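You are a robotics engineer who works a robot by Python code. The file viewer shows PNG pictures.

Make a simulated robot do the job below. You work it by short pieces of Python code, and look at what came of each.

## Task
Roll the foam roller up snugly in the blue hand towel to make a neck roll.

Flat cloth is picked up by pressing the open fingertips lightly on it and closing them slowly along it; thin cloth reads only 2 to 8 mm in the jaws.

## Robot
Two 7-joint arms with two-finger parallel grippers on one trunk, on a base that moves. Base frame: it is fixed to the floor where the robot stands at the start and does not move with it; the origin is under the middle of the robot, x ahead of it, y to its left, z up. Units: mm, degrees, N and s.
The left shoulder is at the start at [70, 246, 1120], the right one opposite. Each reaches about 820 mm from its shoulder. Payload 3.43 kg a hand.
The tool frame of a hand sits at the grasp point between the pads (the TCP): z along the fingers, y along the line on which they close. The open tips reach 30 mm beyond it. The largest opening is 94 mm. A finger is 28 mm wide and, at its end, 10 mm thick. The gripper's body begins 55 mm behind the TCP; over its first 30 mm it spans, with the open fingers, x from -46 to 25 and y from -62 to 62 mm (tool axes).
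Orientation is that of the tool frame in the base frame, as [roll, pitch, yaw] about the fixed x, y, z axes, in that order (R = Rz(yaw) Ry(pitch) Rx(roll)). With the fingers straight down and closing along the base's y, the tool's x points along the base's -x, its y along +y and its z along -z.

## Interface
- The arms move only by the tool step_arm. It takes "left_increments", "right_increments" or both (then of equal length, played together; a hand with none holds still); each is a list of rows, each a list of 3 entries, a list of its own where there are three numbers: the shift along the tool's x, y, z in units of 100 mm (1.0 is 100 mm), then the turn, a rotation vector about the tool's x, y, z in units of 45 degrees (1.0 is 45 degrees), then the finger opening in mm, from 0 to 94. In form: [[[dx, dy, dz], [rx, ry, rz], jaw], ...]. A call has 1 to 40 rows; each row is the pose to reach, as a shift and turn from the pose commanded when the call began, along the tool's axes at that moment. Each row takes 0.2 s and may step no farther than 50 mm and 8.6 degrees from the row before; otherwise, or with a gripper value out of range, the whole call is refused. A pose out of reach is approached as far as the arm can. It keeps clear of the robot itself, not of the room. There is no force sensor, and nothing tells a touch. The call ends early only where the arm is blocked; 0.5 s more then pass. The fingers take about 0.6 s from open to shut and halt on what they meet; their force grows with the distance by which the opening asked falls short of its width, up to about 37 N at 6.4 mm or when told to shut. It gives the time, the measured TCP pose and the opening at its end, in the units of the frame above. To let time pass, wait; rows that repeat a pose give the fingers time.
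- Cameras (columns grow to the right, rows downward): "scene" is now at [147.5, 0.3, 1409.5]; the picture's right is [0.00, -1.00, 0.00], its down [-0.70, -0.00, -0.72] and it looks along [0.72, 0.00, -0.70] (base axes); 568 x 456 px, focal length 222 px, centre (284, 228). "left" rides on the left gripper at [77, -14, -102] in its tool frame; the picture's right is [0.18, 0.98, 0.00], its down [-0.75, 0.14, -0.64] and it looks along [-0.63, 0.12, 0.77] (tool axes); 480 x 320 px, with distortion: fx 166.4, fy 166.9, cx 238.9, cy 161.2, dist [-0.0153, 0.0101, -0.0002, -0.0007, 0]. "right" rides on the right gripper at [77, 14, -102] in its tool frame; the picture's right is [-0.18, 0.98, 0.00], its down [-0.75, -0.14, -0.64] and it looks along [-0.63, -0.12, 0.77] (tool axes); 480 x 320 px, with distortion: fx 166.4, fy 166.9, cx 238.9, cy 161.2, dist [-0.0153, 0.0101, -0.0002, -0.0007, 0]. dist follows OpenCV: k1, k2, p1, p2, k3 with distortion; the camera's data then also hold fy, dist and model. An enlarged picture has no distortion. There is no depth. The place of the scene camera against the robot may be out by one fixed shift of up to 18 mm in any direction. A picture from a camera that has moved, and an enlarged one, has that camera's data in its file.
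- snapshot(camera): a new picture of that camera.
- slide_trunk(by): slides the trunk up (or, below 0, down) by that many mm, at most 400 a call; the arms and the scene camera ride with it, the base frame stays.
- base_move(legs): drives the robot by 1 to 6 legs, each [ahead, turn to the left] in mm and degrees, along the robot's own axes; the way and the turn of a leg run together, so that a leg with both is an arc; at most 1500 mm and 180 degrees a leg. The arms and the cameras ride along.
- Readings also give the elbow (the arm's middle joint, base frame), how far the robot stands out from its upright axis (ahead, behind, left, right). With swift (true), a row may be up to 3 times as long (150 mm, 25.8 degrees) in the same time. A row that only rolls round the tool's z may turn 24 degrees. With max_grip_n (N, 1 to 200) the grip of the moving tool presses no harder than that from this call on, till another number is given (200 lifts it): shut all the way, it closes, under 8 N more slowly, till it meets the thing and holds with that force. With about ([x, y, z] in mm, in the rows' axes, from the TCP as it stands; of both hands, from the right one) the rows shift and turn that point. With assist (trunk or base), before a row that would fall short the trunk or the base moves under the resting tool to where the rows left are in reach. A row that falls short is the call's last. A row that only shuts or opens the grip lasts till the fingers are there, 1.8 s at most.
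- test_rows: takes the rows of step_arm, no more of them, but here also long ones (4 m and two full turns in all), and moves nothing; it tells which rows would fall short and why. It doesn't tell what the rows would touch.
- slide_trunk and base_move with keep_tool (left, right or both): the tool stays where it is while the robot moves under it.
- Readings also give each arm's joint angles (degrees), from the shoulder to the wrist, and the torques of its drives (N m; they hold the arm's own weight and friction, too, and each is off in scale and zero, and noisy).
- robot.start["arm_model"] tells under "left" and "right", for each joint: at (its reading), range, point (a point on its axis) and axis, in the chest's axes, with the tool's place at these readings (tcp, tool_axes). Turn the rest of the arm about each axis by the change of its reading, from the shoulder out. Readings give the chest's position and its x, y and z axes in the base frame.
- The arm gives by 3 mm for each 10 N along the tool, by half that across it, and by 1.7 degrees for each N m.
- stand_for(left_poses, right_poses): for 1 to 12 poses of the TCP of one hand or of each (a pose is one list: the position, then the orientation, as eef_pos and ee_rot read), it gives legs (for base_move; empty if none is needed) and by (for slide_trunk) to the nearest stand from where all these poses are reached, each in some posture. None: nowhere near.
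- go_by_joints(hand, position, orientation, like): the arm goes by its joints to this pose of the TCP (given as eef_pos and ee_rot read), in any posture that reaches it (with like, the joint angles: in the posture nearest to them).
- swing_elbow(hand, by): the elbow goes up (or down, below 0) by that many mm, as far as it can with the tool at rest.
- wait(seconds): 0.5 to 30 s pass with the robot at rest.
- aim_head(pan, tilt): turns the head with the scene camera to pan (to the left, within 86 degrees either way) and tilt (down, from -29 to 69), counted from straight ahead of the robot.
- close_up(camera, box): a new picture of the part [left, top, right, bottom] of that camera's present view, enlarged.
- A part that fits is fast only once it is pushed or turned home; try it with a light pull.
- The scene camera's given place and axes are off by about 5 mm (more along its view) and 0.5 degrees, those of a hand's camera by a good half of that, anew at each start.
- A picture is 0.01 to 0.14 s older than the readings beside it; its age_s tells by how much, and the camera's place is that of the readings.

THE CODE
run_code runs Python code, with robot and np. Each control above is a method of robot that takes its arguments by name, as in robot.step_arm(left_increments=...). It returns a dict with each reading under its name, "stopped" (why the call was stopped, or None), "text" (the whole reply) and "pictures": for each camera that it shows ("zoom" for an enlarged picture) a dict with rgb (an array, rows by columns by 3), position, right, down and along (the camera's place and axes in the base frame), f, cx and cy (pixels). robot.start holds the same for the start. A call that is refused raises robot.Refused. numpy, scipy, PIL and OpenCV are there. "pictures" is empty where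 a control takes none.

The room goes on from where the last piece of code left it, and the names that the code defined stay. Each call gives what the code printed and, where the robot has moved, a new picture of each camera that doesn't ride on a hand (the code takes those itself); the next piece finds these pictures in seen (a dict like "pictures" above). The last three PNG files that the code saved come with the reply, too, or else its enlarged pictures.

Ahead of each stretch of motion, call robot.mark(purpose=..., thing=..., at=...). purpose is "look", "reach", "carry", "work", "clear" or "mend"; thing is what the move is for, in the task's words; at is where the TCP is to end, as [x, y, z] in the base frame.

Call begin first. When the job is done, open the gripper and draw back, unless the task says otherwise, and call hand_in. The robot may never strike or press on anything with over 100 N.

Request:
begin()

```text
The code runs in /workdir/runs/start0.
t: 0.0
left_eef_pos: [488.0, 159.5, 1102.6]
left_ee_rot: [180.0, -0.1, 179.9]
left_width: 94.0
left_joint angles: [162.3, 6.8, 19.2, 96.9, 10.5, -81.4, 44.5]
left_joint torques: [12.7, 0.2, 1.1, -8.84, 0.06, 0.14, 0.34]
left_elbow: [186.1, 271.2, 1386.5]
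right_eef_pos: [398.0, -146.8, 1138.0]
right_ee_rot: [-180.0, -0.1, 180.0]
right_width: 94.0
right_joint angles: [149.0, 41.9, 60.2, 112.0, 98.4, 108.2, -156.4]
right_joint torques: [9.53, -1.28, 5.79, -3.92, 0.03, 0.01, 0.13]
right_elbow: [203.4, -420.2, 1313.2]
trunk travel left (down, up): [-700.0, 140.0]
robot x, y, heading: [1.3, 0.9, -0.1]
stands out: [548.0, 272.0, 333.0, 495.0]
chest position: [-0.4, -1.0, 1118.8]
chest axes: [[1.0, 0.0, -0.0001], [0.0, 1.0, 0.0], [0.0001, 0.0, 1.0]]
head pan, tilt: [0.2, 44.3]
at 0 s; pictures: scene
```

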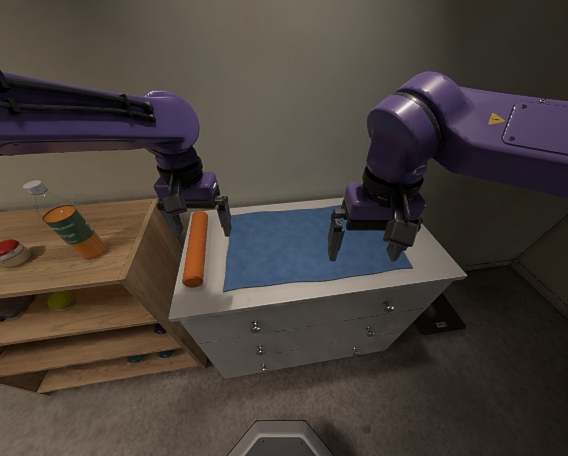

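```python
from PIL import Image
print(robot.start.keys())
print(robot.start['arm_model'])
sc=robot.start['pictures']['scene']
print({k:v for k,v in sc.items() if k!='rgb'})
z=robot.close_up(camera='scene',box=[160,170,480,330])
Image.fromarray(z['pictures']['zoom']['rgb']).save('z0.png')
print({k:v for k,v in z['pictures']['zoom'].items() if k!='rgb'}, z['pictures']['zoom']['rgb'].shape)
L0=robot.snapshot(camera='left')['pictures']['left']
R0=robot.snapshot(camera='right')['pictures']['right']
Image.fromarray(L0['rgb']).resize((960,640),Image.LANCZOS).save('l0.png')
Image.fromarray(R0['rgb']).resize((960,640),Image.LANCZOS).save('r0.png')
print({k:v for k,v in L0.items() if k!='rgb'})
print({k:v for k,v in R0.items() if k!='rgb'})
```

```text
dict_keys(['stopped', 'text', 't', 'left_eef_pos', 'left_ee_rot', 'left_width', 'left_joint angles', 'left_joint torques', 'left_elbow', 'right_eef_pos', 'right_ee_rot', 'right_width', 'right_joint angles', 'right_joint torques', 'right_elbow', 'trunk travel left (down, up)', 'robot x, y, heading', 'stands out', 'chest position', 'chest axes', 'head pan, tilt', 'pictures', 'arm_model'])
{'left': {'at': [162.27, 6.83, 19.16, 96.86, 10.46, -81.43, 44.53], 'range': [[-66.0, 170.0], [-23.0, 147.0], [-147.0, 147.0], [2.0, 144.0], [-164.0, 164.0], [-164.0, 164.0], [-172.0, 172.0]], 'point': [[69.9, 177.1, 0.1], [69.9, 246.3, 0.1], [96.1, 256.7, 82.2], [184.4, 271.1, 266.5], [289.5, 237.3, 254.8], [487.2, 160.5, 172.5], [487.2, 160.5, 117.5]], 'axis': [[0.0, -1.0, 0.0], [-0.9526, 0.0, 0.3044], [-0.3022, -0.119, -0.9458], [0.2784, 0.9379, -0.207], [-0.869, 0.3377, 0.3616], [-0.6075, -0.6173, 0.5], [-0.0003, 0.0, 1.0]], 'slides': [False, False, False, False, False, False, False], 'tcp': [487.3, 160.5, -17.5], 'tool_axes': [[-1.0, 0.0, -0.0003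], [0.0, 1.0, 0.0], [0.0003, 0.0, -1.0]]}, 'right': {'at': [149.01, 41.85, 60.23, 112.02, 98.4, 108.17, -156.43], 'range': [[-66.0, 170.0], [-23.0, 147.0], [-147.0, 147.0], [2.0, 144.0], [-164.0, 164.0], [-164.0, 164.0], [-172.0, 172.0]], 'point': [[69.9, -177.0, 0.1], [69.9, -246.2, 0.1], [103.2, -304.2, 55.6], [202.3, -420.2, 192.2], [277.4, -340.5, 210.7], [397.3, -147.2, 207.0], [397.3, -147.2, 152.0]], 'axis': [[0.0, -1.0, 0.0], [0.8574, 0.0, -0.5147], [0.3834, -0.6672, 0.6387], [-0.5737, 0.3699, 0.7308], [0.5272, 0.8496, -0.0161], [-0.3458, 0.7939, -0.5002], [0.0003, 0.0001, -1.0]], 'slides': [False, False, False, False, False, False, False], 'tcp': [397.3, -147.2, 17.0], 'tool_axes': [[-1.0, 0.0005, -0.0003], [0.0005, 1.0, 0.0001], [0.0003, 0.0001, -1.0]]}}
{'position': array([1.4750e+02, 3.0000e-01, 1.4095e+03]), 'right': array([ 0.0039, -1.    ,  0.    ]), 'down': array([-0.6985, -0.0027, -0.7156]), 'along': array([ 0.7156,  0.0028, -0.6985]), 'f': 222.5, 'cx': 284.0, 'cy': 228.0, 'age_s': 0.023}
{'position': array([1.4750e+02, 3.0000e-01, 1.4095e+03]), 'right': array([ 0.0039, -1.    ,  0.    ]), 'down': array([-0.6985, -0.0027, -0.7156]), 'along': array([ 0.7156,  0.0028, -0.6985]), 'f': 394.9, 'cx': 220.1, 'cy': 188.9, 'age_s': 0.023} (456, 568, 3)
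{'position': array([ 408.5,  146.1, 1202.6]), 'right': array([-1.844e-01,  9.828e-01, -5.000e-04]), 'down': array([0.7528, 0.1416, 0.6428]), 'along': array([ 0.6318,  0.118 , -0.7661]), 'f': 166.4, 'cx': 238.9, 'cy': 161.2, 'fy': 166.9, 'dist': array([-0.0153,  0.0101, -0.0002, -0.0007,  0.    ]), 'model': 'radial', 'age_s': 0.025}
{'position': array([ 320.3, -131.8, 1237.3]), 'right': array([ 1.845e-01,  9.828e-01, -3.000e-04]), 'down': array([ 0.7527, -0.1412,  0.643 ]), 'along': array([ 0.6319, -0.1189, -0.7659]), 'f': 166.4, 'cx': 238.9, 'cy': 161.2, 'fy': 166.9, 'dist': array([-0.0153,  0.0101, -0.0002, -0.0007,  0.    ]), 'model': 'radial', 'age_s': 0.051}
at 0 s; pictures: z0.png, l0.png, r0.png
```

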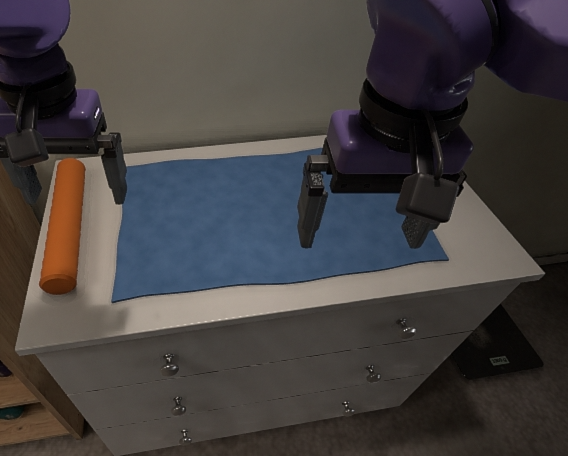

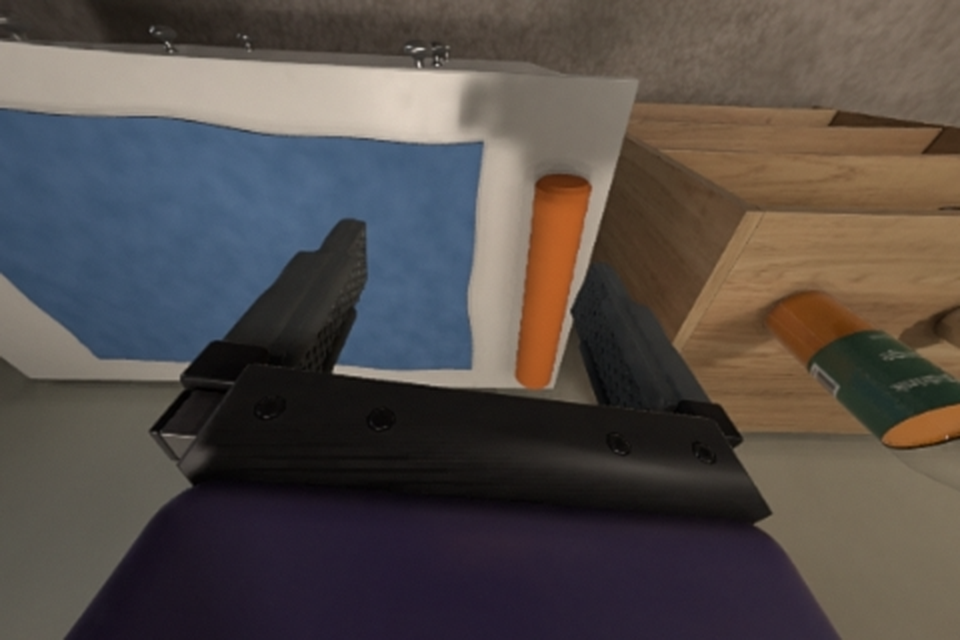

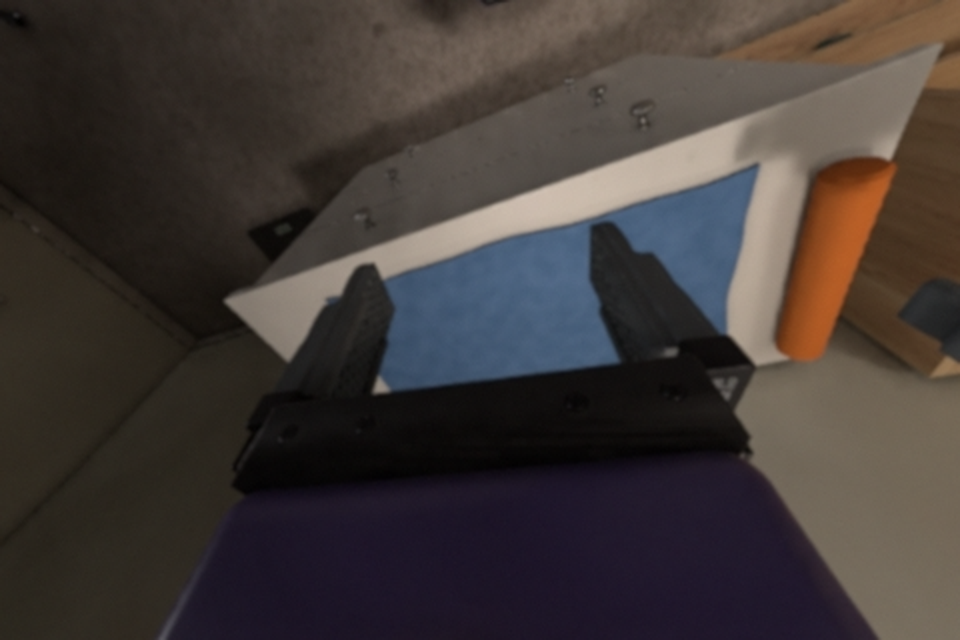

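```python
import cv2
from scipy.spatial.transform import Rotation as Rot
def zoom(cam,box,name=None):
    p=robot.close_up(camera=cam,box=box)['pictures']['zoom']
    if name: Image.fromarray(p['rgb']).save(name)
    return p
def ray(p,u,v):
    if p.get('dist') is not None and np.any(p['dist']):
        K=np.array([[p['f'],0,p['cx']],[0,p.get('fy',p['f']),p['cy']],[0,0,1]])
        x,y=cv2.undistortPoints(np.array([[[u,v]]],float),K,np.array(p['dist']))[0,0]
    else:
        x=(u-p['cx'])/p['f'];y=(v-p['cy'])/p.get('fy',p['f'])
    d=np.array(p['along'])+x*np.array(p['right'])+y*np.array(p['down'])
    return np.array(p['position'],float),d/np.linalg.norm(d)
def onz(p,u,v,z):
    o,d=ray(p,u,v);return o+d*(z-o[2])/d[2]
def tri(*obs):
    A=np.zeros((3,3));b=np.zeros(3);rs=[]
    for p,u,v in obs:
        o,d=ray(p,u,v);M=np.eye(3)-np.outer(d,d);A+=M;b+=M@o;rs.append((o,M))
    X=np.linalg.solve(A,b)
    return X.round(1),[round(float(np.linalg.norm(M@(X-o))),1) for o,M in rs]
def proj(p,X):
    X=np.array(X,float)-p['position']
    x=X@p['right']/(X@p['along']);y=X@p['down']/(X@p['along'])
    if p.get('dist') is not None:
        k1,k2,p1,p2,k3=p['dist'];r2=x*x+y*y
        f=1+k1*r2+k2*r2*r2
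        x,y=x*f+2*p1*x*y+p2*(r2+2*x*x),y*f+p1*(r2+2*y*y)+2*p2*x*y
    return np.array([p['cx']+p['f']*x,p['cy']+p.get('fy',p['f'])*y])
zs=zoom('scene',[155,200,305,325],'a.png')
zl=zoom('left',[200,20,360,210],'b.png')
zr=zoom('right',[330,10,480,200],'c.png')
for p in (zs,zl,zr): print({k:v for k,v in p.items() if k!='rgb'},p['rgb'].shape)
```

```text
{'position': array([1.4750e+02, 3.0000e-01, 1.4095e+03]), 'right': array([ 0.0039, -1.    ,  0.    ]), 'down': array([-0.6985, -0.0027, -0.7156]), 'along': array([ 0.7156,  0.0028, -0.6985]), 'f': 811.5, 'cx': 481.0, 'cy': 102.1, 'age_s': 0.023} (456, 568, 3)
{'position': array([ 408.5,  146.1, 1202.6]), 'right': array([-1.844e-01,  9.828e-01, -5.000e-04]), 'down': array([0.7528, 0.1416, 0.6428]), 'along': array([ 0.6318,  0.118 , -0.7661]), 'f': 279.4, 'cx': 170.3, 'cy': 237.6, 'age_s': 0.025} (320, 480, 3)
{'position': array([ 320.3, -131.8, 1237.3]), 'right': array([ 1.845e-01,  9.828e-01, -3.000e-04]), 'down': array([ 0.7527, -0.1412,  0.643 ]), 'along': array([ 0.6319, -0.1189, -0.7659]), 'f': 279.8, 'cx': 71.7, 'cy': 254.5, 'age_s': 0.051} (320, 480, 3)
at 0 s; pictures: a.png, b.png, c.png
```

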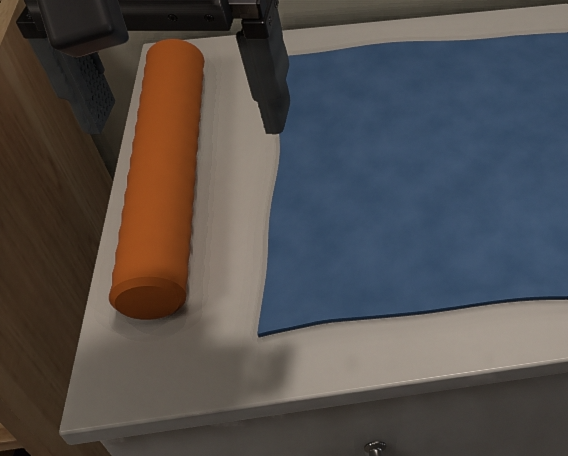

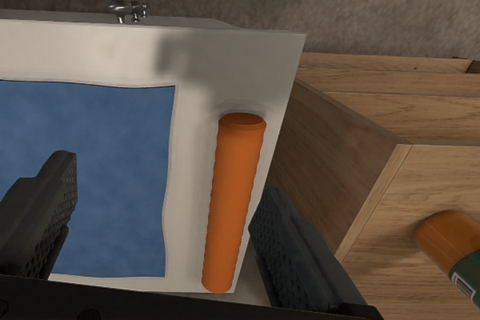

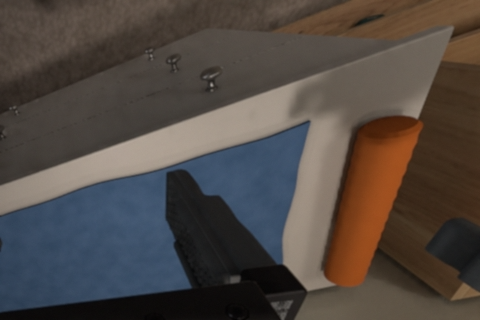

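```python
print('towel corner',tri((zs,258.5,334),(zl,175.5,85.5),(zr,310,121)))
print('towel corner LR',tri((zl,175.5,85.5),(zr,310,121)))
print('table corner',tri((zs,60,433),(zl,306,34),(zr,453,26)))
print('table corner LR',tri((zl,306,34),(zr,453,26)))
print('roller near face',tri((zs,148,301),(zl,242,119),(zr,390,126)))
print('knob',tri((zs,374,447),(zl,120,6),(zr,211,73)))
z0=z['pictures']['zoom']
print('table corner R',tri((z0,544,274),(R0,223/2,299/2)))
for h in (830,840,850,860):
  print(h)
  for n,(u,v) in dict(tNL=(112,301),tNR=(449,260),tabNL=(15,349),tabNR=(544,274),tabFL=(56,160)).items(): print(n,onz(z0,u,v,h).round(0))
```

```text
towel corner (array([482.3, 171.2, 826.5]), [7.7, 5.2, 3.4])
towel corner LR (array([482.1, 165.6, 831.3]), [0.9, 0.9])
table corner (array([406.5, 307. , 813.5]), [6.1, 5.4, 2.0])
table corner LR (array([406.6, 297.8, 822. ]), [0.1, 0.1])
roller near face (array([498.8, 258.1, 848.4]), [7.5, 6.1, 3.1])
knob (array([427.4,  81.5, 718.5]), [12.9, 3.8, 10.5])
table corner R (array([ 534.1, -555.8,  834.8]), [3.9, 3.9])
830
tNL [479. 178. 830.]
tNR [ 562. -404.  830.]
tabNL [400. 306. 830.]
tabNR [ 534. -556.  830.]
tabFL [834. 376. 830.]
840
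tNL [474. 174. 840.]
tNR [ 555. -397.  840.]
tabNL [395. 300. 840.]
tabNR [ 527. -546.  840.]
tabFL [822. 369. 840.]
850
tNL [468. 171. 850.]
tNR [ 548. -390.  850.]
tabNL [391. 295. 850.]
tabNR [ 520. -536.  850.]
tabFL [810. 363. 850.]
860
tNL [462. 168. 860.]
tNR [ 541. -383.  860.]
tabNL [387. 290. 860.]
tabNR [ 514. -527.  860.]
tabFL [798. 356. 860.]
at 0 s; pictures: none, as the robot has not moved
```

```python
z1=zoom('scene',[310,200,430,296],'a.png')
z2=zoom('scene',[60,170,260,330],'b.png')
z3=zoom('scene',[215,235,310,311],'c.png')
def RR(r): return Rot.from_euler('xyz',r,degrees=True).as_matrix()
st=robot.start
for h,p in (('right',z1),('left',z2)):
    R=RR(st[h+'_ee_rot']);t=np.array(st[h+'_eef_pos'])
    for y in (-57,-47,47,57):
        print(h,y,[proj(p,t+R@[x,y,30]).round(1) for x in (-7,0,7)])
```

```text
right -57 [array([424.6, 230.7]), array([431.6, 245.2]), array([438.8, 260. ])]
right -47 [array([397.9, 230.7]), array([404.5, 245.1]), array([411.4, 259.9])]
right 47 [array([146.7, 229.9]), array([150.1, 244.4]), array([153.6, 259.2])]
right 57 [array([120. , 229.8]), array([123.1, 244.3]), array([126.2, 259.1])]
left -57 [array([504.6, 163.1]), array([503.2, 169.6]), array([501.7, 176.1])]
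left -47 [array([491.6, 163.1]), array([490. , 169.5]), array([488.4, 176. ])]
left 47 [array([369.2, 162.6]), array([366.3, 169. ]), array([363.4, 175.6])]
left 57 [array([356.1, 162.6]), array([353.2, 169. ]), array([350.1, 175.5])]
at 0 s; pictures: a.png, b.png, c.png
```

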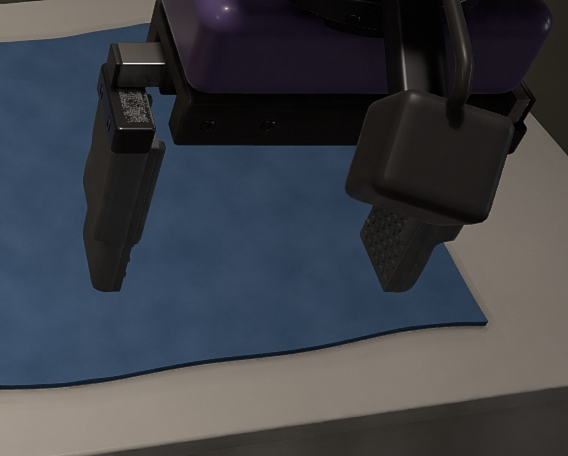

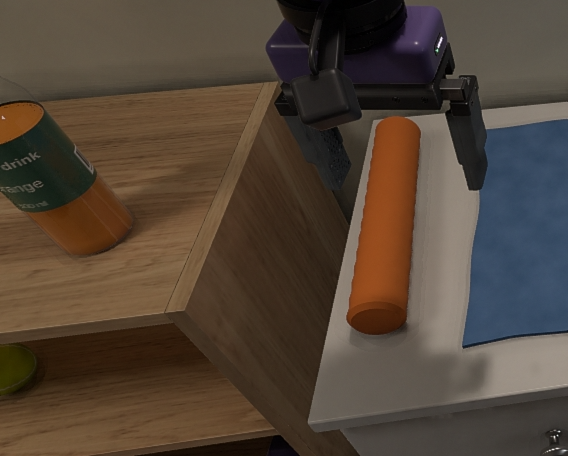

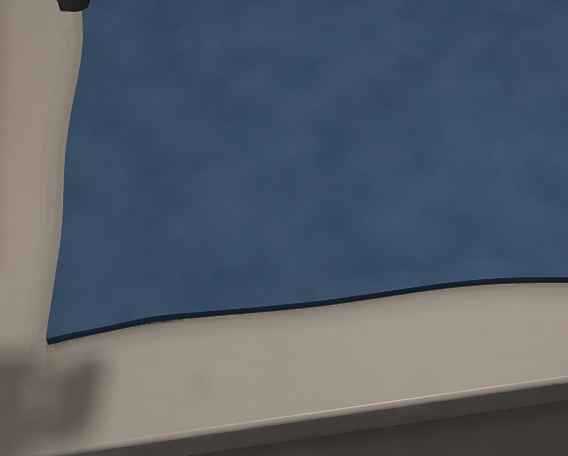

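```python
from scipy.optimize import least_squares
def corr(p,sh,rv):
    q=dict(p);Rm=Rot.from_rotvec(np.radians(rv)).as_matrix()
    q['position']=np.array(p['position'])+sh
    for k in('right','down','along'): q[k]=Rm@np.array(p[k])
    return q
feats={
 'towNL':[('s',zs,258.5,333.5),('l',zl,175.5,85.5),('r',zr,310,121)],
 'tabNL':[('s',zs,60,433),('l',zl,306,34),('r',zr,453,26)],
 'tabNR':[('s',z0,544,274),('r',R0,111.5,149.5)],
 'rollN':[('s',zs,148,301),('l',zl,242,119),('r',zr,390,126)],
 'shelf':[('s',z2,184,311),('l',zl,412,144)],
}
Rr=RR(st['right_ee_rot']);tr=np.array(st['right_eef_pos']);Rl=RR(st['left_ee_rot']);tl=np.array(st['left_eef_pos'])
known=[(z1,tr+Rr@[8,51,30],108,291),(z1,tr+Rr@[8,-51,30],397,292),(z2,tl+Rl@[8,-51,30],475,190)]
names=list(feats)
def res(x):
    c={'s':(x[0:3],x[3:6]),'l':(x[6:9],x[9:12]),'r':(x[12:15],x[15:18])}
    r=list(x[0:3]/12)+list(x[3:6]/0.4)+list(x[6:9]/2)+list(x[9:12]/0.25)+list(x[12:15]/2)+list(x[15:18]/0.25)
    for i,n in enumerate(names):
        X=x[18+3*i:21+3*i]
        for k,p,u,v in feats[n]: r+=list((proj(corr(p,*c[k]),X)-[u,v])/(1.0 if n!='rollN' else 2))
    for p,X,u,v in known: r+=list((proj(corr(p,*c['s']),X)-[u,v])/4)
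    r+=[(x[20]-x[23]-3)/1,(x[26]-x[23])/1]
    return np.array(r)
x0=np.r_[np.zeros(18),np.concatenate([tri(*[(p,u,v) for k,p,u,v in feats[n]])[0] for n in names])]
S=least_squares(res,x0);x=S.x
cov=np.linalg.inv(S.jac.T@S.jac);sd=np.sqrt(np.diag(cov))
print(x[:18].round(2),S.cost)
for i,n in enumerate(names): print(n,x[18+3*i:21+3*i].round(1),sd[18+3*i:21+3*i].round(1))
SH,RV=x[0:3],x[3:6]
ZT=x[23]
cs=lambda p:corr(p,SH,RV)
cl=lambda p:corr(p,x[6:9],x[9:12])
print('towNR',onz(cs(z1),488,322,ZT+3).round(0))
print('towFL',onz(cl(zl),165,276,ZT+3).round(0))
print('towFR',onz(cl(L0),49,179,ZT+3).round(0))
print('tabFL',onz(cs(zs),143,43,ZT).round(0))
print('shelf far',onz(cs(z2),279,81,x[32]).round(0))
for u,v in [(109,297),(187,295),(146,62),(204,60)]: print('roller',onz(cs(zs),u,v,ZT+24).round(1))
```

```text
[ 12.19 -15.77   3.88   0.39   0.19   0.05   0.83  -0.6   -2.49  -0.23
  -0.02   0.16   0.22   1.31   3.1    0.33  -0.13  -0.06] 21.45298627519906
towNL [481.2 162.8 844.3] [2.3 2.4 4.6]
tabNL [406.3 289.2 840.5] [1.9 3.6 4.6]
tabNR [ 536.4 -555.3  840.5] [4.2 6.7 4.7]
rollN [494.  243.5 871.9] [3.1 3.8 5.6]
shelf [467.2 391.  933.3] [2.7 5.6 5.2]
towNR [ 564. -407.  843.]
towFL [798. 208. 843.]
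towFR [ 886. -364.  843.]
tabFL [836. 361. 840.]
shelf far [801. 442. 933.]
roller [502.5 279.5 864.5]
roller [504.3 219.1 864.5]
roller [777.4 333.1 864.5]
roller [780.3 274.5 864.5]
at 0 s; pictures: none, as the robot has not moved
```

```python
print(res(x).round(1)[18:])
def zc(cam,u,v,w):
    W,H=(568,456) if cam=='scene' else (480,320)
    h=w*H/W
    l=min(max(0,u-w/2),W-w);t=min(max(0,v-h/2),H-h)
    return zoom(cam,[int(l),int(t),int(l+w),int(t+h)])
def sheet(ps,name,cols=2):
    ims=[p['rgb'] if isinstance(p,dict) else p for p in ps]
    H=max(i.shape[0] for i in ims);W=max(i.shape[1] for i in ims)
    rows=(len(ims)+cols-1)//cols
    o=np.zeros((rows*H,cols*W,3),np.uint8)
    for k,i in enumerate(ims): o[(k//cols)*H:(k//cols)*H+i.shape[0],(k%cols)*W:(k%cols)*W+i.shape[1]]=i
    Image.fromarray(o).save(name)
sA=zc('scene',200,295,96); sB=zc('scene',435,270,96)
lA=zc('left',280,65,90); lB=zc('left',50,170,90); lC=zc('left',255,180,90); lD=zc('left',360,115,90)
rA=zc('right',425,60,108); rB=zc('right',145,145,90)
sheet([sA,sB],'a.png');sheet([lA,lB,lC,lD],'b.png');sheet([rA,rB],'c.png')
```

```text
[-0.3  1.7 -0.7  2.  -0.3 -0.   1.7 -0.4  2.2 -0.5  0.7  0.6 -0.3  0.2
 -0.6  0.4  0.5  0.2  0.3  0.7  0.3 -0.5 -1.8 -1.4 -1.8 -1.7  0.4 -0.2
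 -0.4 -0.5 -0.2  0.2  0.8 -0. ]
at 0 s; pictures: a.png, b.png, c.png
```

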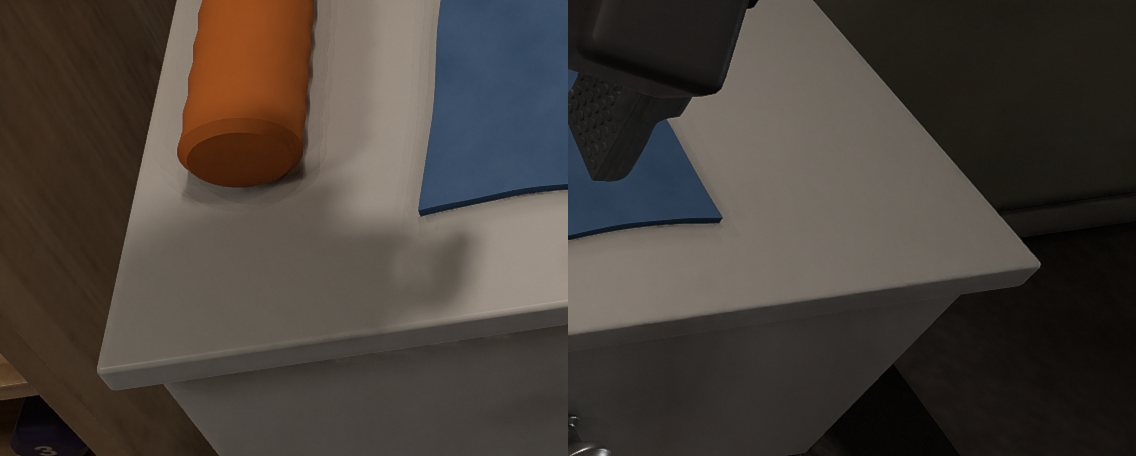

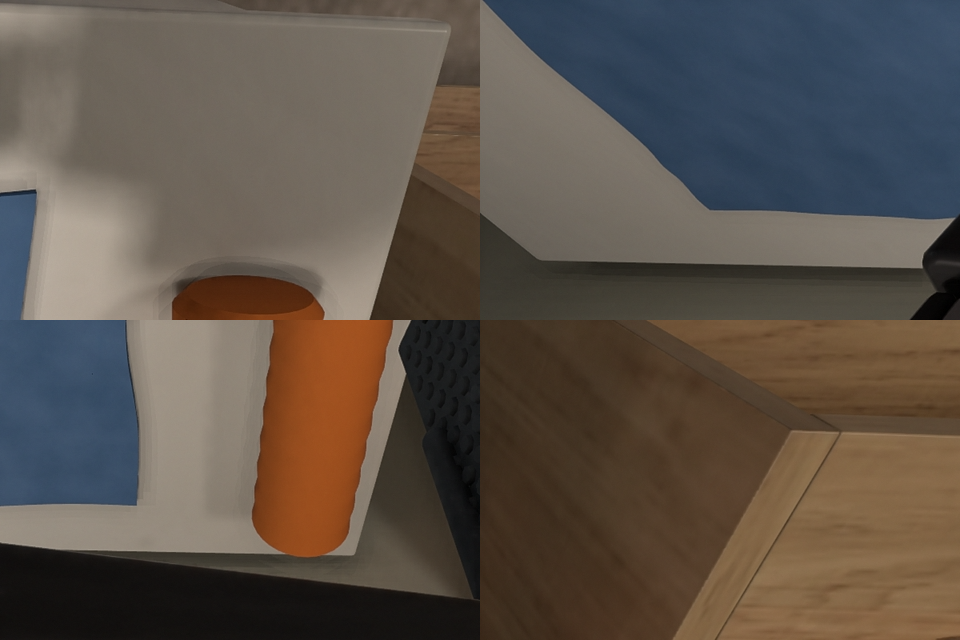

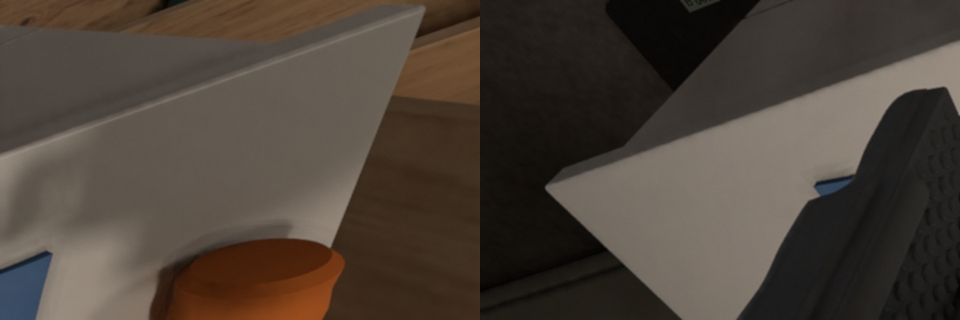

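```python
feats={
 'towNL':[('s',sA,419,210),('l',lA,36,193),('r',rA,51,255)],
 'tabNL':[('s',sA,98,370),('l',lA,450,30),('r',rA,424,9)],
 'tabNR':[('s',sB,1040-568,263),('r',rB,546-480,188)],
 'rollN':[('s',sA,239,160),('l',lA,251,294),('r',rA,260,263)],
 'shelf':[('s',z2,184,311),('l',lD,790-480,431-320)],
 'towNR':[('s',sB,722-568,218),('r',rB,814-480,185)],
 'tabFL':[('s',zs,143,43),('l',lC,355,554-320)],
}
names=list(feats)
def res(x):
    c={'s':(x[0:3],x[3:6]),'l':(x[6:9],x[9:12]),'r':(x[12:15],x[15:18])}
    r=list(x[0:3]/10)+list(x[3:6]/0.35)+list(x[6:9]/2)+list(x[9:12]/0.25)+list(x[12:15]/2)+list(x[15:18]/0.25)
    for i,n in enumerate(names):
        X=x[18+3*i:21+3*i]
        for k,p,u,v in feats[n]: r+=list((proj(corr(p,*c[k]),X)-[u,v])/(1.5 if n!='rollN' else 3))
    for p,X,u,v in known: r+=list((proj(corr(p,*c['s']),X)-[u,v])/5)
    r+=[(x[20]-x[23]-3)/1,(x[26]-x[23])/1,(x[35]-x[20])/.5,(x[38]-x[23])/1]
    return np.array(r)
x0=np.r_[np.zeros(18),np.concatenate([tri(*[(p,u,v) for k,p,u,v in feats[n]])[0] for n in names])]
S=least_squares(res,x0);x=S.x
cov=np.linalg.inv(S.jac.T@S.jac);sd=np.sqrt(np.diag(cov))
print(x[:18].round(2),S.cost);print(res(x).round(1)[18:])
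for i,n in enumerate(names): print(n,x[18+3*i:21+3*i].round(1),sd[18+3*i:21+3*i].round(1))
SH,RV=x[0:3].copy(),x[3:6].copy();LS,LV=x[6:9].copy(),x[9:12].copy()
ZT=x[23]
cs=lambda p:corr(p,SH,RV)
cl=lambda p:corr(p,LS,LV)
print('towFL',onz(cl(lC),137,185,ZT+3).round(0))
print('towFR',onz(cl(lB),229,209,ZT+3).round(0))
print('tabFR',onz(cl(lB),59,259,ZT).round(0))
print('shelf far',onz(cs(z2),279,81,x[32]).round(0))
for u,v in [(109,297),(187,295),(146,62),(204,60)]: print('roller',onz(cs(zs),u,v,ZT+27).round(1))
for n in ('towNL','tabNL','rollN'): print(n,tri(*[(p,u,v) for k,p,u,v in feats[n][1:]]))
```

```text
[ 1.322e+01 -1.380e+01  2.790e+00  1.500e-01  3.800e-01 -1.000e-02
  1.850e+00 -6.800e-01  1.900e-01 -1.000e-01 -2.000e-01  2.700e-01
  1.900e-01 -4.000e-01  2.360e+00  5.000e-02 -7.000e-02 -1.400e-01] 8.6463084162197
[-0.1  0.9  0.2  0.8 -0.7 -0.5  0.1 -0.4 -0.3 -0.6  0.7  0.6 -0.2  0.
 -0.3  0.1 -0.3 -0.  -0.3  0.2 -0.  -0.4  0.1  0.1  0.   0.   0.   0.2
  0.1  0.2  0.3 -0.1  0.2 -0.1  0.7 -0.7  0.1 -0.8 -0.2 -0.3  1.  -0.
  0.   0. ]
towNL [485.  164.7 834.6] [2.2 2.3 4. ]
tabNL [409.2 293.6 830.6] [1.9 3.4 4.1]
tabNR [ 543.7 -568.1  830.5] [3.6 6.1 4.2]
rollN [497.9 248.9 859.6] [2.5 3.3 4.5]
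shelf [479.5 406.8 907.3] [2.5 5.6 5.2]
towNR [ 568.3 -413.1  834.6] [3.4 4.2 4.1]
tabFL [841.3 362.8 830.6] [6.2 4.6 4.2]
towFL [818. 212. 834.]
towFR [ 908. -381.  834.]
tabFR [ 985. -518.  831.]
shelf far [829. 461. 907.]
roller [504.1 280.7 857.6]
roller [506.  220.  857.6]
roller [779.6 333.7 857.6]
roller [782.7 274.9 857.6]
towNL (array([482.7, 165.3, 832.6]), [0.9, 0.9])
tabNL (array([407.4, 297.9, 823.4]), [0.5, 0.5])
rollN (array([496.7, 250.9, 855.5]), [0.7, 0.7])
at 0 s; pictures: none, as the robot has not moved
```

```python
ZT=830.5
O=np.array([485,164.7,ZT]);ang=np.radians(8.3)
A=np.array([np.cos(ang),np.sin(ang),0]);Sx=np.array([np.sin(ang),-np.cos(ang),0]);Z=np.array([0,0,1.])
def W(a,s,h): return O+a*A+s*Sx+h*Z
def T(X): X=np.array(X)-O; return np.array([X@A,X@Sx,X@Z])
def ortho(p,h,arange=(-80,400),srange=(-150,760),k=1.3):
    aa=np.arange(arange[1],arange[0],-1/k);ss=np.arange(srange[0],srange[1],1/k)
    Ag,Sg=np.meshgrid(aa,ss,indexing='ij')
    X=O+Ag[...,None]*A+Sg[...,None]*Sx+h*Z-p['position']
    d=X@p['along'];xx=X@p['right']/d;yy=X@p['down']/d
    if p.get('dist') is not None:
        k1,k2,p1,p2,k3=p['dist'];r2=xx*xx+yy*yy;f=1+k1*r2+k2*r2*r2;xx*=f;yy*=f
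    u=p['cx']+p['f']*xx-.5;v=p['cy']+p.get('fy',p['f'])*yy-.5
    u[d<1]=-9
    im=cv2.remap(p['rgb'],u.astype('f4'),v.astype('f4'),cv2.INTER_CUBIC)
    im=np.ascontiguousarray(np.clip(im*1.4,0,255).astype('u1'))
    for a in range(-100,500,50):
        for s in range(-200,900,50):
            q=(int((s-srange[0])*k),int((arange[1]-a)*k))
            cv2.drawMarker(im,q,(255,255,0) if (a%100==0 and s%100==0) else (0,255,0),cv2.MARKER_CROSS,5,1)
            if a%100==0 and s%100==0: cv2.putText(im,f'{a},{s}',(q[0]+3,q[1]-3),0,.35,(255,255,0),1)
    return im
Image.fromarray(ortho(cs(z0),4)).save('a.png')
Image.fromarray(ortho(cl(L0),4)).save('b.png')
print('dresser foot',T(onz(cs(sc),222,378,0)).round(),T(onz(cs(sc),385,348,0)).round())
for h in (200,300,400): print('base',h,onz(cs(sc),257,421,h).round(),onz(cs(sc),309,421,h).round(),onz(cs(sc),228,456,h).round())
zb=zoom('scene',[170,290,400,456],'c.png')
AM=robot.start['arm_model']
def fk(hand,q):
    m=AM[hand];Rm=np.eye(3);t=np.zeros(3);pts=[]
    for i in range(7):
        p=np.array(m['point'][i]);ax=np.array(m['axis'][i]);ax=ax/np.linalg.norm(ax)
        pts.append(Rm@p+t)
        Ri=Rot.from_rotvec(ax*np.radians(q[i]-m['at'][i])).as_matrix()
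        t=Rm@(p-Ri@p)+t;Rm=Rm@Ri
    return Rm@np.array(m['tcp'])+t,Rm@np.array(m['tool_axes']).T,pts
for e in (2,10,20,30,40):
    q=list(AM['left']['at']);q[3]=e;_,_,pts=fk('left',q);print(e,np.linalg.norm(pts[5]-pts[1]).round())
```

```text
dresser foot [ -19. -164. -830.] [  -3.  770. -831.]
base 200 [253. 102. 200.] [ 254. -113.  200.] [152. 203. 200.]
base 300 [245.  92. 300.] [ 246. -105.  300.] [152. 185. 300.]
base 400 [238.  83. 400.] [238. -97. 400.] [153. 167. 400.]
2 625.0
10 627.0
20 625.0
30 618.0
40 607.0
at 0 s; pictures: a.png, b.png, c.png
```

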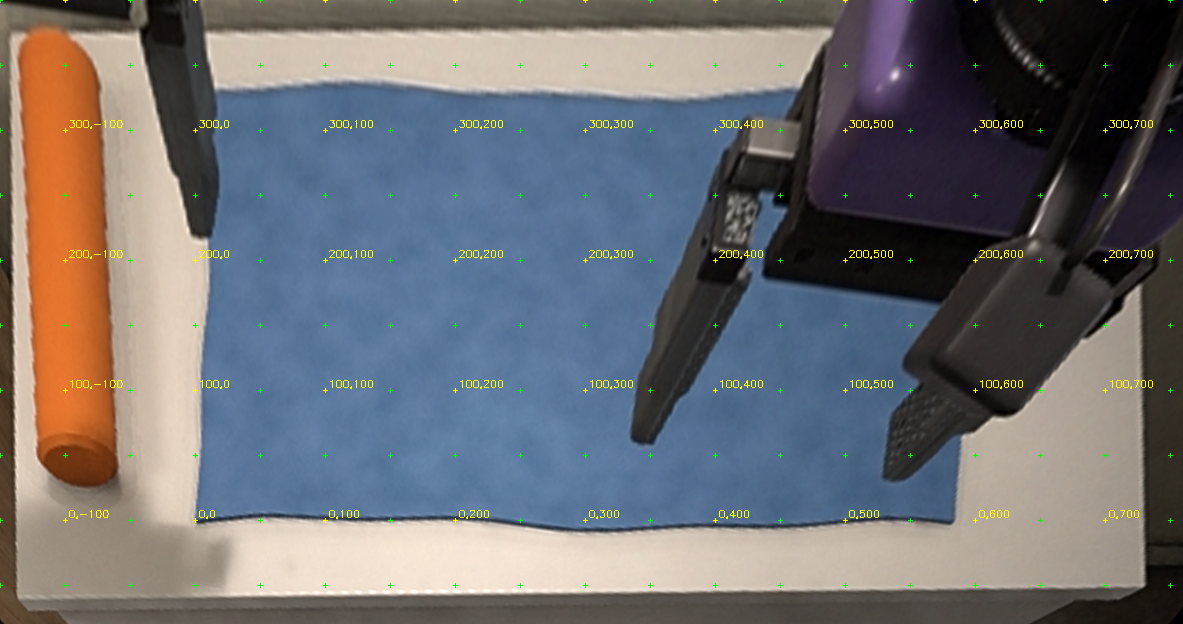

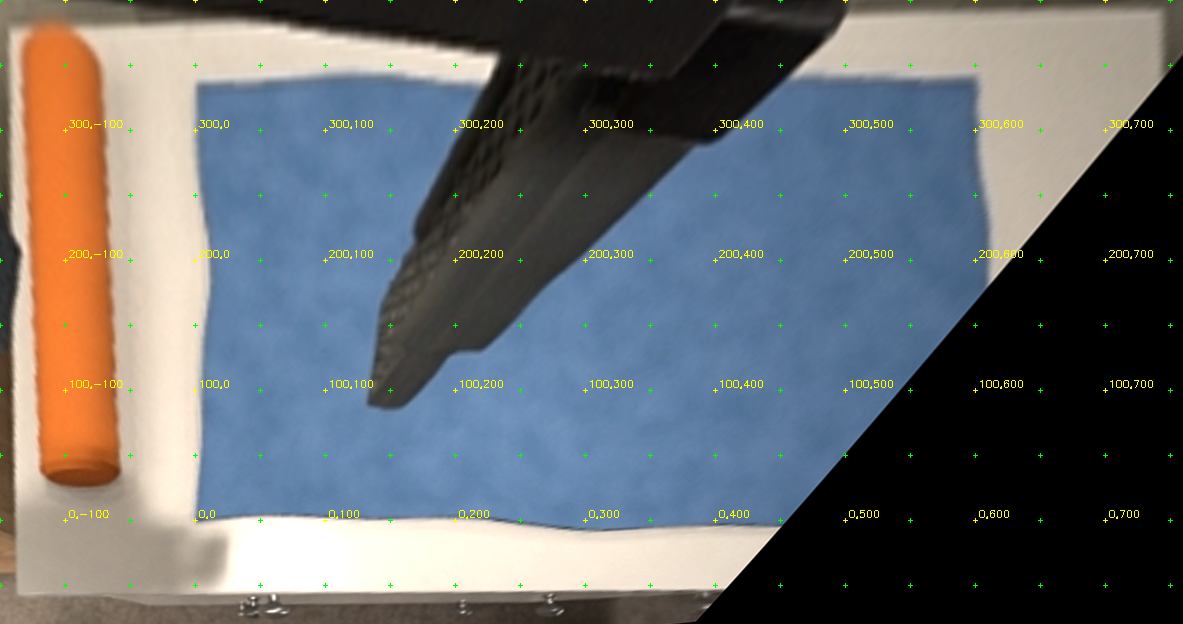

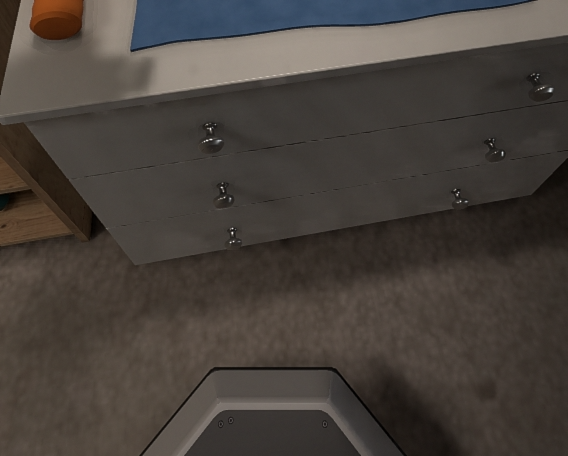

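```python
def omask(p):
    hsv=cv2.cvtColor(p['rgb'],cv2.COLOR_RGB2HSV)
    m=((hsv[...,0]<20)&(hsv[...,0]>3)&(hsv[...,1]>170)&(hsv[...,2]>40)).astype('u1')
    m=cv2.morphologyEx(m,cv2.MORPH_OPEN,np.ones((3,3)))
    return m
def projN(p,X):
    X=X-p['position'];d=X@p['along'];return np.c_[p['cx']+p['f']*(X@p['right'])/d,p['cy']+p['f']*(X@p['down'])/d]
def cylpts(a0,a1,s0,s1,r,h):
    th=np.linspace(0,2*np.pi,60);o=[]
    for a,rr in ((a0,r-4.5),(a0+4.5,r),(a1-4.5,r),(a1,r-4.5)):
        s=s0+(s1-s0)*(a-a0)/(a1-a0)
        o+=[W(a,s+rr*np.cos(t),h+rr*np.sin(t)) for t in th]
    return np.array(o)
def hull_of(p,seed):
    m=omask(p);n,lab=cv2.connectedComponents(m);m=(lab==lab[seed[1],seed[0]])
    ys,xs=np.nonzero(m);return np.c_[xs,ys]+.5
dirs=np.array([[np.cos(t),np.sin(t)] for t in np.linspace(0,2*np.pi,360,endpoint=False)])
obs=[(cs(zs),hull_of(zs,(160,180))),(cl(zl),hull_of(zl,(230,200))),(corr(zr,x[12:15],x[15:18]),hull_of(zr,(370,200)))]
sup=[(P@dirs.T).max(0)+.5 for p,P in obs]
def rr(v): return np.concatenate([(projN(p,cylpts(*v))@dirs.T).max(0)-s for (p,P),s in zip(obs,sup)])
F=least_squares(rr,[25,320,-81,-97,29,29],loss='soft_l1');print(F.x.round(1),np.abs(rr(F.x)).mean())
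best=[]
for h in range(-45,6,5):
  for scn in range(60,300,10):
    ac=-378;hr=np.radians(h)
    SL=np.array([ac+70*np.cos(hr)-246*np.sin(hr),scn-70*np.sin(hr)-246*np.cos(hr),290]);SR=np.array([ac+70*np.cos(hr)+246*np.sin(hr),scn-70*np.sin(hr)+246*np.cos(hr),290])
    dl=max(np.linalg.norm(np.array(p)-SL) for p in [(250,20,220),(250,320,240),(250,315,200)])
    dr=max(np.linalg.norm(np.array(p)-SR) for p in [(85,15,220),(85,30,200),(165,90,200)])
    best.append((max(dl,dr).round(),h,scn,dl.round(),dr.round()))
for h in range(-45,6,5): print(min(b for b in best if b[1]==h))
print(T([0,0,0]))
```

```text
[ 23.5 314.4 -80.6 -93.6  27.8  30.9] 0.5040043161983203
(np.float64(701.0), -45, 60, np.float64(562.0), np.float64(701.0))
(np.float64(685.0), -40, 60, np.float64(583.0), np.float64(685.0))
(np.float64(668.0), -35, 60, np.float64(605.0), np.float64(668.0))
(np.float64(650.0), -30, 60, np.float64(627.0), np.float64(650.0))
(np.float64(638.0), -25, 80, np.float64(635.0), np.float64(638.0))
(np.float64(636.0), -20, 120, np.float64(631.0), np.float64(636.0))
(np.float64(635.0), -15, 150, np.float64(635.0), np.float64(631.0))
(np.float64(633.0), -10, 190, np.float64(633.0), np.float64(633.0))
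(np.float64(637.0), -5, 230, np.float64(633.0), np.float64(637.0))
(np.float64(640.0), 0, 260, np.float64(640.0), np.float64(636.0))
(np.float64(648.0), 5, 290, np.float64(648.0), np.float64(638.0))
[-503.695474     92.96213997 -830.5       ]
at 0 s; pictures: none, as the robot has not moved
```

```python
def ona(p,u,v,a):
    o,d=ray(p,u,v);t=(a-T(o)[0])/(d@A);return o+t*d
for (b,k) in [((210,126),(212,146)),((222,185),(223,200)),((233,230),(233,243)),((456,191),(461,204))]:
    X=ona(cs(zb),*b,-42);print(T(X).round(),X[2].round(),T(onz(cs(zb),*k,X[2])).round())
for h in (60,150,250): print(h,[onz(cs(zb),u,v,h).round() for u,v in [(214,368),(334,368),(138,456)]])
print(robot.stand_for(left_poses=[list(W(250,20,32))+[180,0,8.3],list(W(250,200,60))+[180,0,8.3],list(W(170,-87,50))+[180,0,8.3]],right_poses=[list(W(85,20,32))+[180,0,188.3],list(W(85,200,60))+[180,0,188.3]])['text'])
```

```text
[ -42.   77. -135.] 696.0 [ -68.   78. -135.]
[ -42.   75. -361.] 470.0 [ -64.   75. -361.]
[ -42.   76. -617.] 214.0 [ -64.   74. -617.]
[ -42.  516. -596.] 234.0 [ -66.  517. -596.]
60 [array([266., 117.,  60.]), array([ 266., -107.,   60.]), array([150., 237.,  60.])]
150 [array([259., 108., 150.]), array([ 259., -101.,  150.]), array([151., 220., 150.])]
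250 [array([251.,  98., 250.]), array([252., -94., 250.]), array([152., 202., 250.])]
legs: None
by: None
at 0 s; pictures: scene
```

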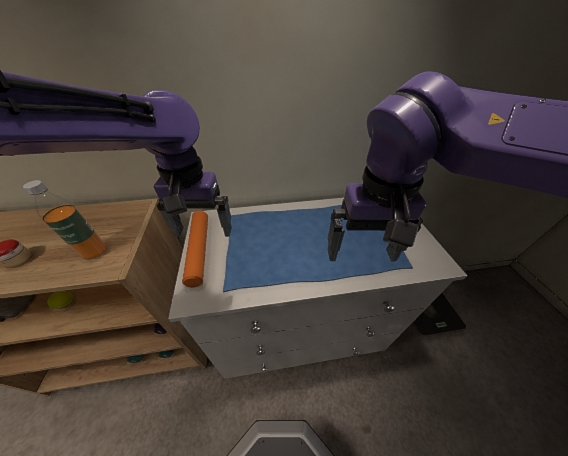

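```python
def sf(**k):
    r=robot.stand_for(**k);return r['legs'],r['by']
Lp=[list(W(250,20,32))+[180,0,8.3],list(W(250,200,60))+[180,0,8.3],list(W(170,-87,50))+[180,0,8.3]]
Rp=[list(W(85,20,32))+[180,0,188.3],list(W(85,200,60))+[180,0,188.3]]
for p in Lp: print('L',np.round(p),sf(left_poses=[p]))
for p in Rp: print('R',np.round(p),sf(right_poses=[p]))
print(sf(left_poses=Lp),sf(right_poses=Rp),sf(left_poses=Lp[:1],right_poses=Rp[:1]))
def ik(hand,pos,Rm,q0,wq=1e-3):
    rg=np.array(AM[hand]['range']);q0=np.clip(q0,rg[:,0]+.1,rg[:,1]-.1)
    def f(q):
        p,Rq,_=fk(hand,q)
        return np.r_[p-pos,200*Rot.from_matrix(Rq@Rm.T).as_rotvec(),wq*(q-q0)]
    s=least_squares(f,q0,bounds=(rg[:,0],rg[:,1]));return s.x,np.linalg.norm(f(s.x)[:6])
def tool(hand,tilt=0,pitch=0,yaw=0):
    # tilt>0: hand's body leans in the rolling direction; pitch>0: fingertips point away from the robot
    R0_=np.c_[A,Sx,-Z] if hand=='left' else np.c_[-A,-Sx,-Z]
    return Rot.from_rotvec(Z*np.radians(yaw)).as_matrix()@Rot.from_rotvec(A*np.radians(tilt)).as_matrix()@Rot.from_rotvec(Sx*np.radians(pitch)).as_matrix()@R0_
print(np.linalg.det(tool('left')),T(O+tool('left',30,0)[:,2]),T(O+tool('left',0,30)[:,2]))
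```

```text
L [735. 181. 862. 180.   0.   8.] ([[0.0, -26.6], [167.7, 0.0], [0.0, 11.6]], 0.0)
L [761.   3. 890. 180.   0.   8.] ([[0.0, -26.6], [167.7, 0.0], [0.0, 11.6]], 0.0)
L [641. 275. 880. 180.   0.   8.] ([[75.0, 0.0]], 0.0)
R [572. 157. 862. 180.   0. 188.] ([[0.0, 63.4], [167.7, 0.0], [0.0, -63.4]], 0.0)
R [598. -21. 890. 180.   0. 188.] ([[0.0, 45.0], [106.1, 0.0], [0.0, -45.0]], 0.0)
([[0.0, -26.6], [167.7, 0.0], [0.0, 11.6]], 0.0) ([[0.0, 63.4], [167.7, 0.0], [0.0, -63.4]], 0.0) ([[0.0, 63.4], [167.7, 0.0], [0.0, -78.4]], 100.0)
1.0000000000000002 [ 7.11691571e-15 -5.00000000e-01 -8.66025404e-01] [ 5.00000000e-01  3.01045802e-15 -8.66025404e-01]
at 0 s; pictures: scene
```

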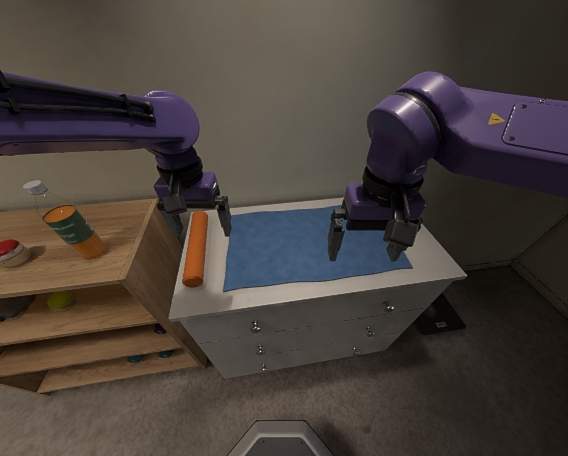

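```python
cmd={h:(np.array(st[h+'_eef_pos'],float),RR(st[h+'_ee_rot'])) for h in('left','right')}
def row(hand,p,Rm,jaw):
    p0,R0_=cmd[hand]
    return [list(map(float,R0_.T@(p-p0)/100)),list(map(float,Rot.from_matrix(R0_.T@Rm).as_rotvec(degrees=True)/45)),float(jaw)]
for xx in (640,670,685):
    print(xx,robot.test_rows(left_increments=[row('left',np.array([xx,275,880]),cmd['left'][1],94)])['text'])
for yy in (50,100,140):
    print(yy,robot.test_rows(right_increments=[row('right',np.array([520,yy,862]),cmd['right'][1],94)])['text'])
def chest_frame(ac,scn,h):
    p=W(ac,scn,0);p[2]=1119;return p,Rot.from_euler('z',8.3+h,degrees=True).as_matrix()
def chain(hand,poses,cf,q=None,n=6):
    cp,cR=cf;q=np.array(AM[hand]['at']) if q is None else q
    p0,R0_,_=fk(hand,q);out=[]
    for name,p,Rm in poses:
        p1=cR.T@(p-cp);R1=cR.T@Rm
        rv=Rot.from_matrix(R1@R0_.T).as_rotvec()
        for k in range(1,n+1):
            q,e=ik(hand,p0+(p1-p0)*k/n,Rot.from_rotvec(rv*k/n).as_matrix()@R0_,q,0.02)
        p0,R0_=p1,R1
        pts=fk(hand,q)[2]
        print(hand,name,q.round(),round(e,1),'elbow',T(cR@pts[3]+cp).round(),'wr',T(cR@pts[5]+cp).round(),np.linalg.norm(pts[5]-pts[1]).round())
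    return q
cf=chest_frame(-375,123,-18.4)
def grip_pose(hand,a,s,h,tilt,pitch,back=25):
    Rm=tool(hand,tilt,pitch);return W(a,s,h)-back*Rm[:,2],Rm
_=chain('left',[('pick',W(170,-87,50),tool('left')),('place',W(170,165,55),tool('left')),('pinch',W(250,20,32),tool('left')),('rel',*grip_pose('left',250,200,62,30,15,30)),('g-',*grip_pose('left',250,165,33,-35,18)),('g+',*grip_pose('left',250,175,33,40,18))],cf)
_=chain('right',[('pinch',W(85,20,32),tool('right')),('rel',*grip_pose('right',85,200,62,30,15,30)),('g-',*grip_pose('right',85,165,33,-35,18)),('g+',*grip_pose('right',85,175,33,40,18)),('m-',*grip_pose('right',165,200,33,-40,15)),('m+',*grip_pose('right',165,240,33,40,15)),('e-',*grip_pose('right',165,550,33,-40,15)),('e+',*grip_pose('right',165,590,33,40,15))],cf)
```

```text
640 every row is in reach
670 every row is in reach
685 every row is in reach
50 every row is in reach
100 right hand would fall short: row 1 (row 1: the arm would meet the other arm; short by 87.0 mm and 0.0 degrees; the last pose is in reach with the trunk moved by 50.0 mm; with assist the robot looks for a place from which the rows are in reach)
140 right hand would fall short: row 1 (row 1: the arm would meet the other arm; short by 138.0 mm and 0.0 degrees; the last pose is in reach with the trunk moved by 50.0 mm; with assist the robot looks for a place from which the rows are in reach)
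left pick [ 140.   67.   24.  111.  -57.  -79. -108.] 0.0 elbow [ -52. -305.  366.] wr [170. -87. 240.] 404.0
left place [118.  24.  45.  92. -42. -70. -92.] 0.0 elbow [  37. -101.  401.] wr [170. 165. 245.] 476.0
left pinch [ 116.   41.   40.   86.  -45.  -73. -111.] 0.0 elbow [  31. -187.  370.] wr [250.  20. 222.] 498.0
left rel [ 110.   -7.   39.   55.  -35. -101.  -87.] 0.0 elbow [ 13.  50. 366.] wr [193. 306. 246.] 581.0
left g- [ 114.   45.   45.  101.  -76.  -26. -100.] 0.0 elbow [  27. -204.  358.] wr [184.  48. 201.] 445.0
left g+ [ 106.  -10.   34.   55.  -39. -104.  -84.] 0.0 elbow [ 12.  61. 343.] wr [184. 306. 190.] 581.0
right pinch [  79.  -23.   90.   58.   47.  102. -149.] 16.9 elbow [-105.  324.  239.] wr [ 73.  40. 222.] 574.0
right rel [  64.   27.  110.  106.   50.   83. -145.] 0.0 elbow [-184.  558.  180.] wr [ 28. 306. 246.] 423.0
right g- [  96.  -20.   70.   76.   33.  122. -151.] 0.0 elbow [-98. 344. 308.] wr [ 19.  48. 201.] 530.0
right g+ [  54.   27.  111.  106.   50.   69. -142.] 0.0 elbow [-206.  551.  139.] wr [ 19. 306. 190.] 423.0
right m- [  87.  -23.   74.   52.   18.  125. -172.] 5.2 elbow [-101.  327.  266.] wr [105.  71. 193.] 587.0
right m+ [  50.   17.  129.   84.   49.   86. -171.] 0.0 elbow [-188.  512.  122.] wr [109. 373. 192.] 505.0
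right e- [  95.   28.   67.   83.   25.  100. -172.] 0.0 elbow [-168.  571.  301.] wr [109. 416. 192.] 507.0
right e+ [  81.   55.   90.   80.   90.   60. -172.] 94.2 elbow [-277.  647.  260.] wr [ 55. 634. 210.] 516.0
at 0 s; pictures: scene
```

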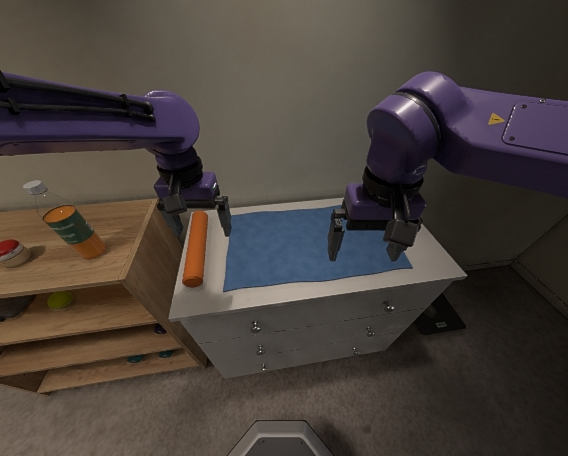

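```python
def test_seq(seq,cf=None,hands=('left','right')):
    rows={h:[] for h in hands}
    for item in seq:
        for h in hands:
            v=item.get(h)
            if v is None:
                rows[h].append(rows[h][-1] if rows[h] else [[0,0,0],[0,0,0],94]);continue
            p,Rm=v[:2];jaw=v[2] if len(v)>2 else 94
            if cf is not None:
                cp,cR=cf;p=cR.T@(p-cp)+np.array([0,0,1119.]);Rm=cR.T@Rm
            rows[h].append(row(h,p,Rm,jaw))
    return robot.test_rows(**{h+'_increments':rows[h] for h in hands})['text']
gp=grip_pose
def seq2(pl=8,pr=15,aL=250,aR=80,trel=15,tm=-30,tp=35,ppr=0):
    return [dict(left=(W(100,-40,220),tool('left',0,0,85))),
     dict(left=(W(170,-87,130),tool('left'))),dict(left=(W(170,-87,50),tool('left'))),dict(left=(W(170,158,70),tool('left'))),
     dict(left=gp('left',aL,25,100,0,0,30)),
     dict(left=gp('left',aL,25,50,0,0,30),right=gp('right',aR,25,50,0,ppr,30)),
     dict(left=gp('left',aL,25,2,0,0,30),right=gp('right',aR,25,2,0,ppr,30)),
     dict(left=gp('left',aL,125,105,trel/2,pl/2,30),right=gp('right',aR,125,105,trel/2,pr/2,30)),
     dict(left=gp('left',aL,195,62,trel,pl,30),right=gp('right',aR,195,62,trel,pr,30)),
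     dict(left=gp('left',aL,158,33,tm,pl),right=gp('right',aR,158,33,tm,pr)),
     dict(left=gp('left',aL,170,33,tp,pl),right=gp('right',aR,170,33,tp,pr))]
for h,scn in [(-18,90),(-15,100),(-12,110),(-12,130),(-8,130),(-8,150),(-4,160),(0,180)]:
    print(h,scn,test_seq(seq2(pl=15,pr=20),chest_frame(-378,scn,h))[:330])
```

```text
-18 90 every row is in reach
-15 100 every row is in reach
-12 110 every row is in reach
-12 130 every row is in reach
-8 130 every row is in reach
-8 150 every row is in reach
-4 160 left hand would fall short: row 11 (row 11: the arm would meet the other arm; short by 24.0 mm and 214.0 degrees; another posture of the arm reaches the last pose; with assist the robot looks for a place from which the rows are in reach)
0 180 left hand would fall short: row 8, 9, 10, 11 (row 8: the arm would meet the robot's body; short by 18.0 mm and 47.0 degrees; another posture of the arm reaches the last pose; with assist the robot looks for a place from which the rows are in reach)
at 0 s; pictures: scene
```

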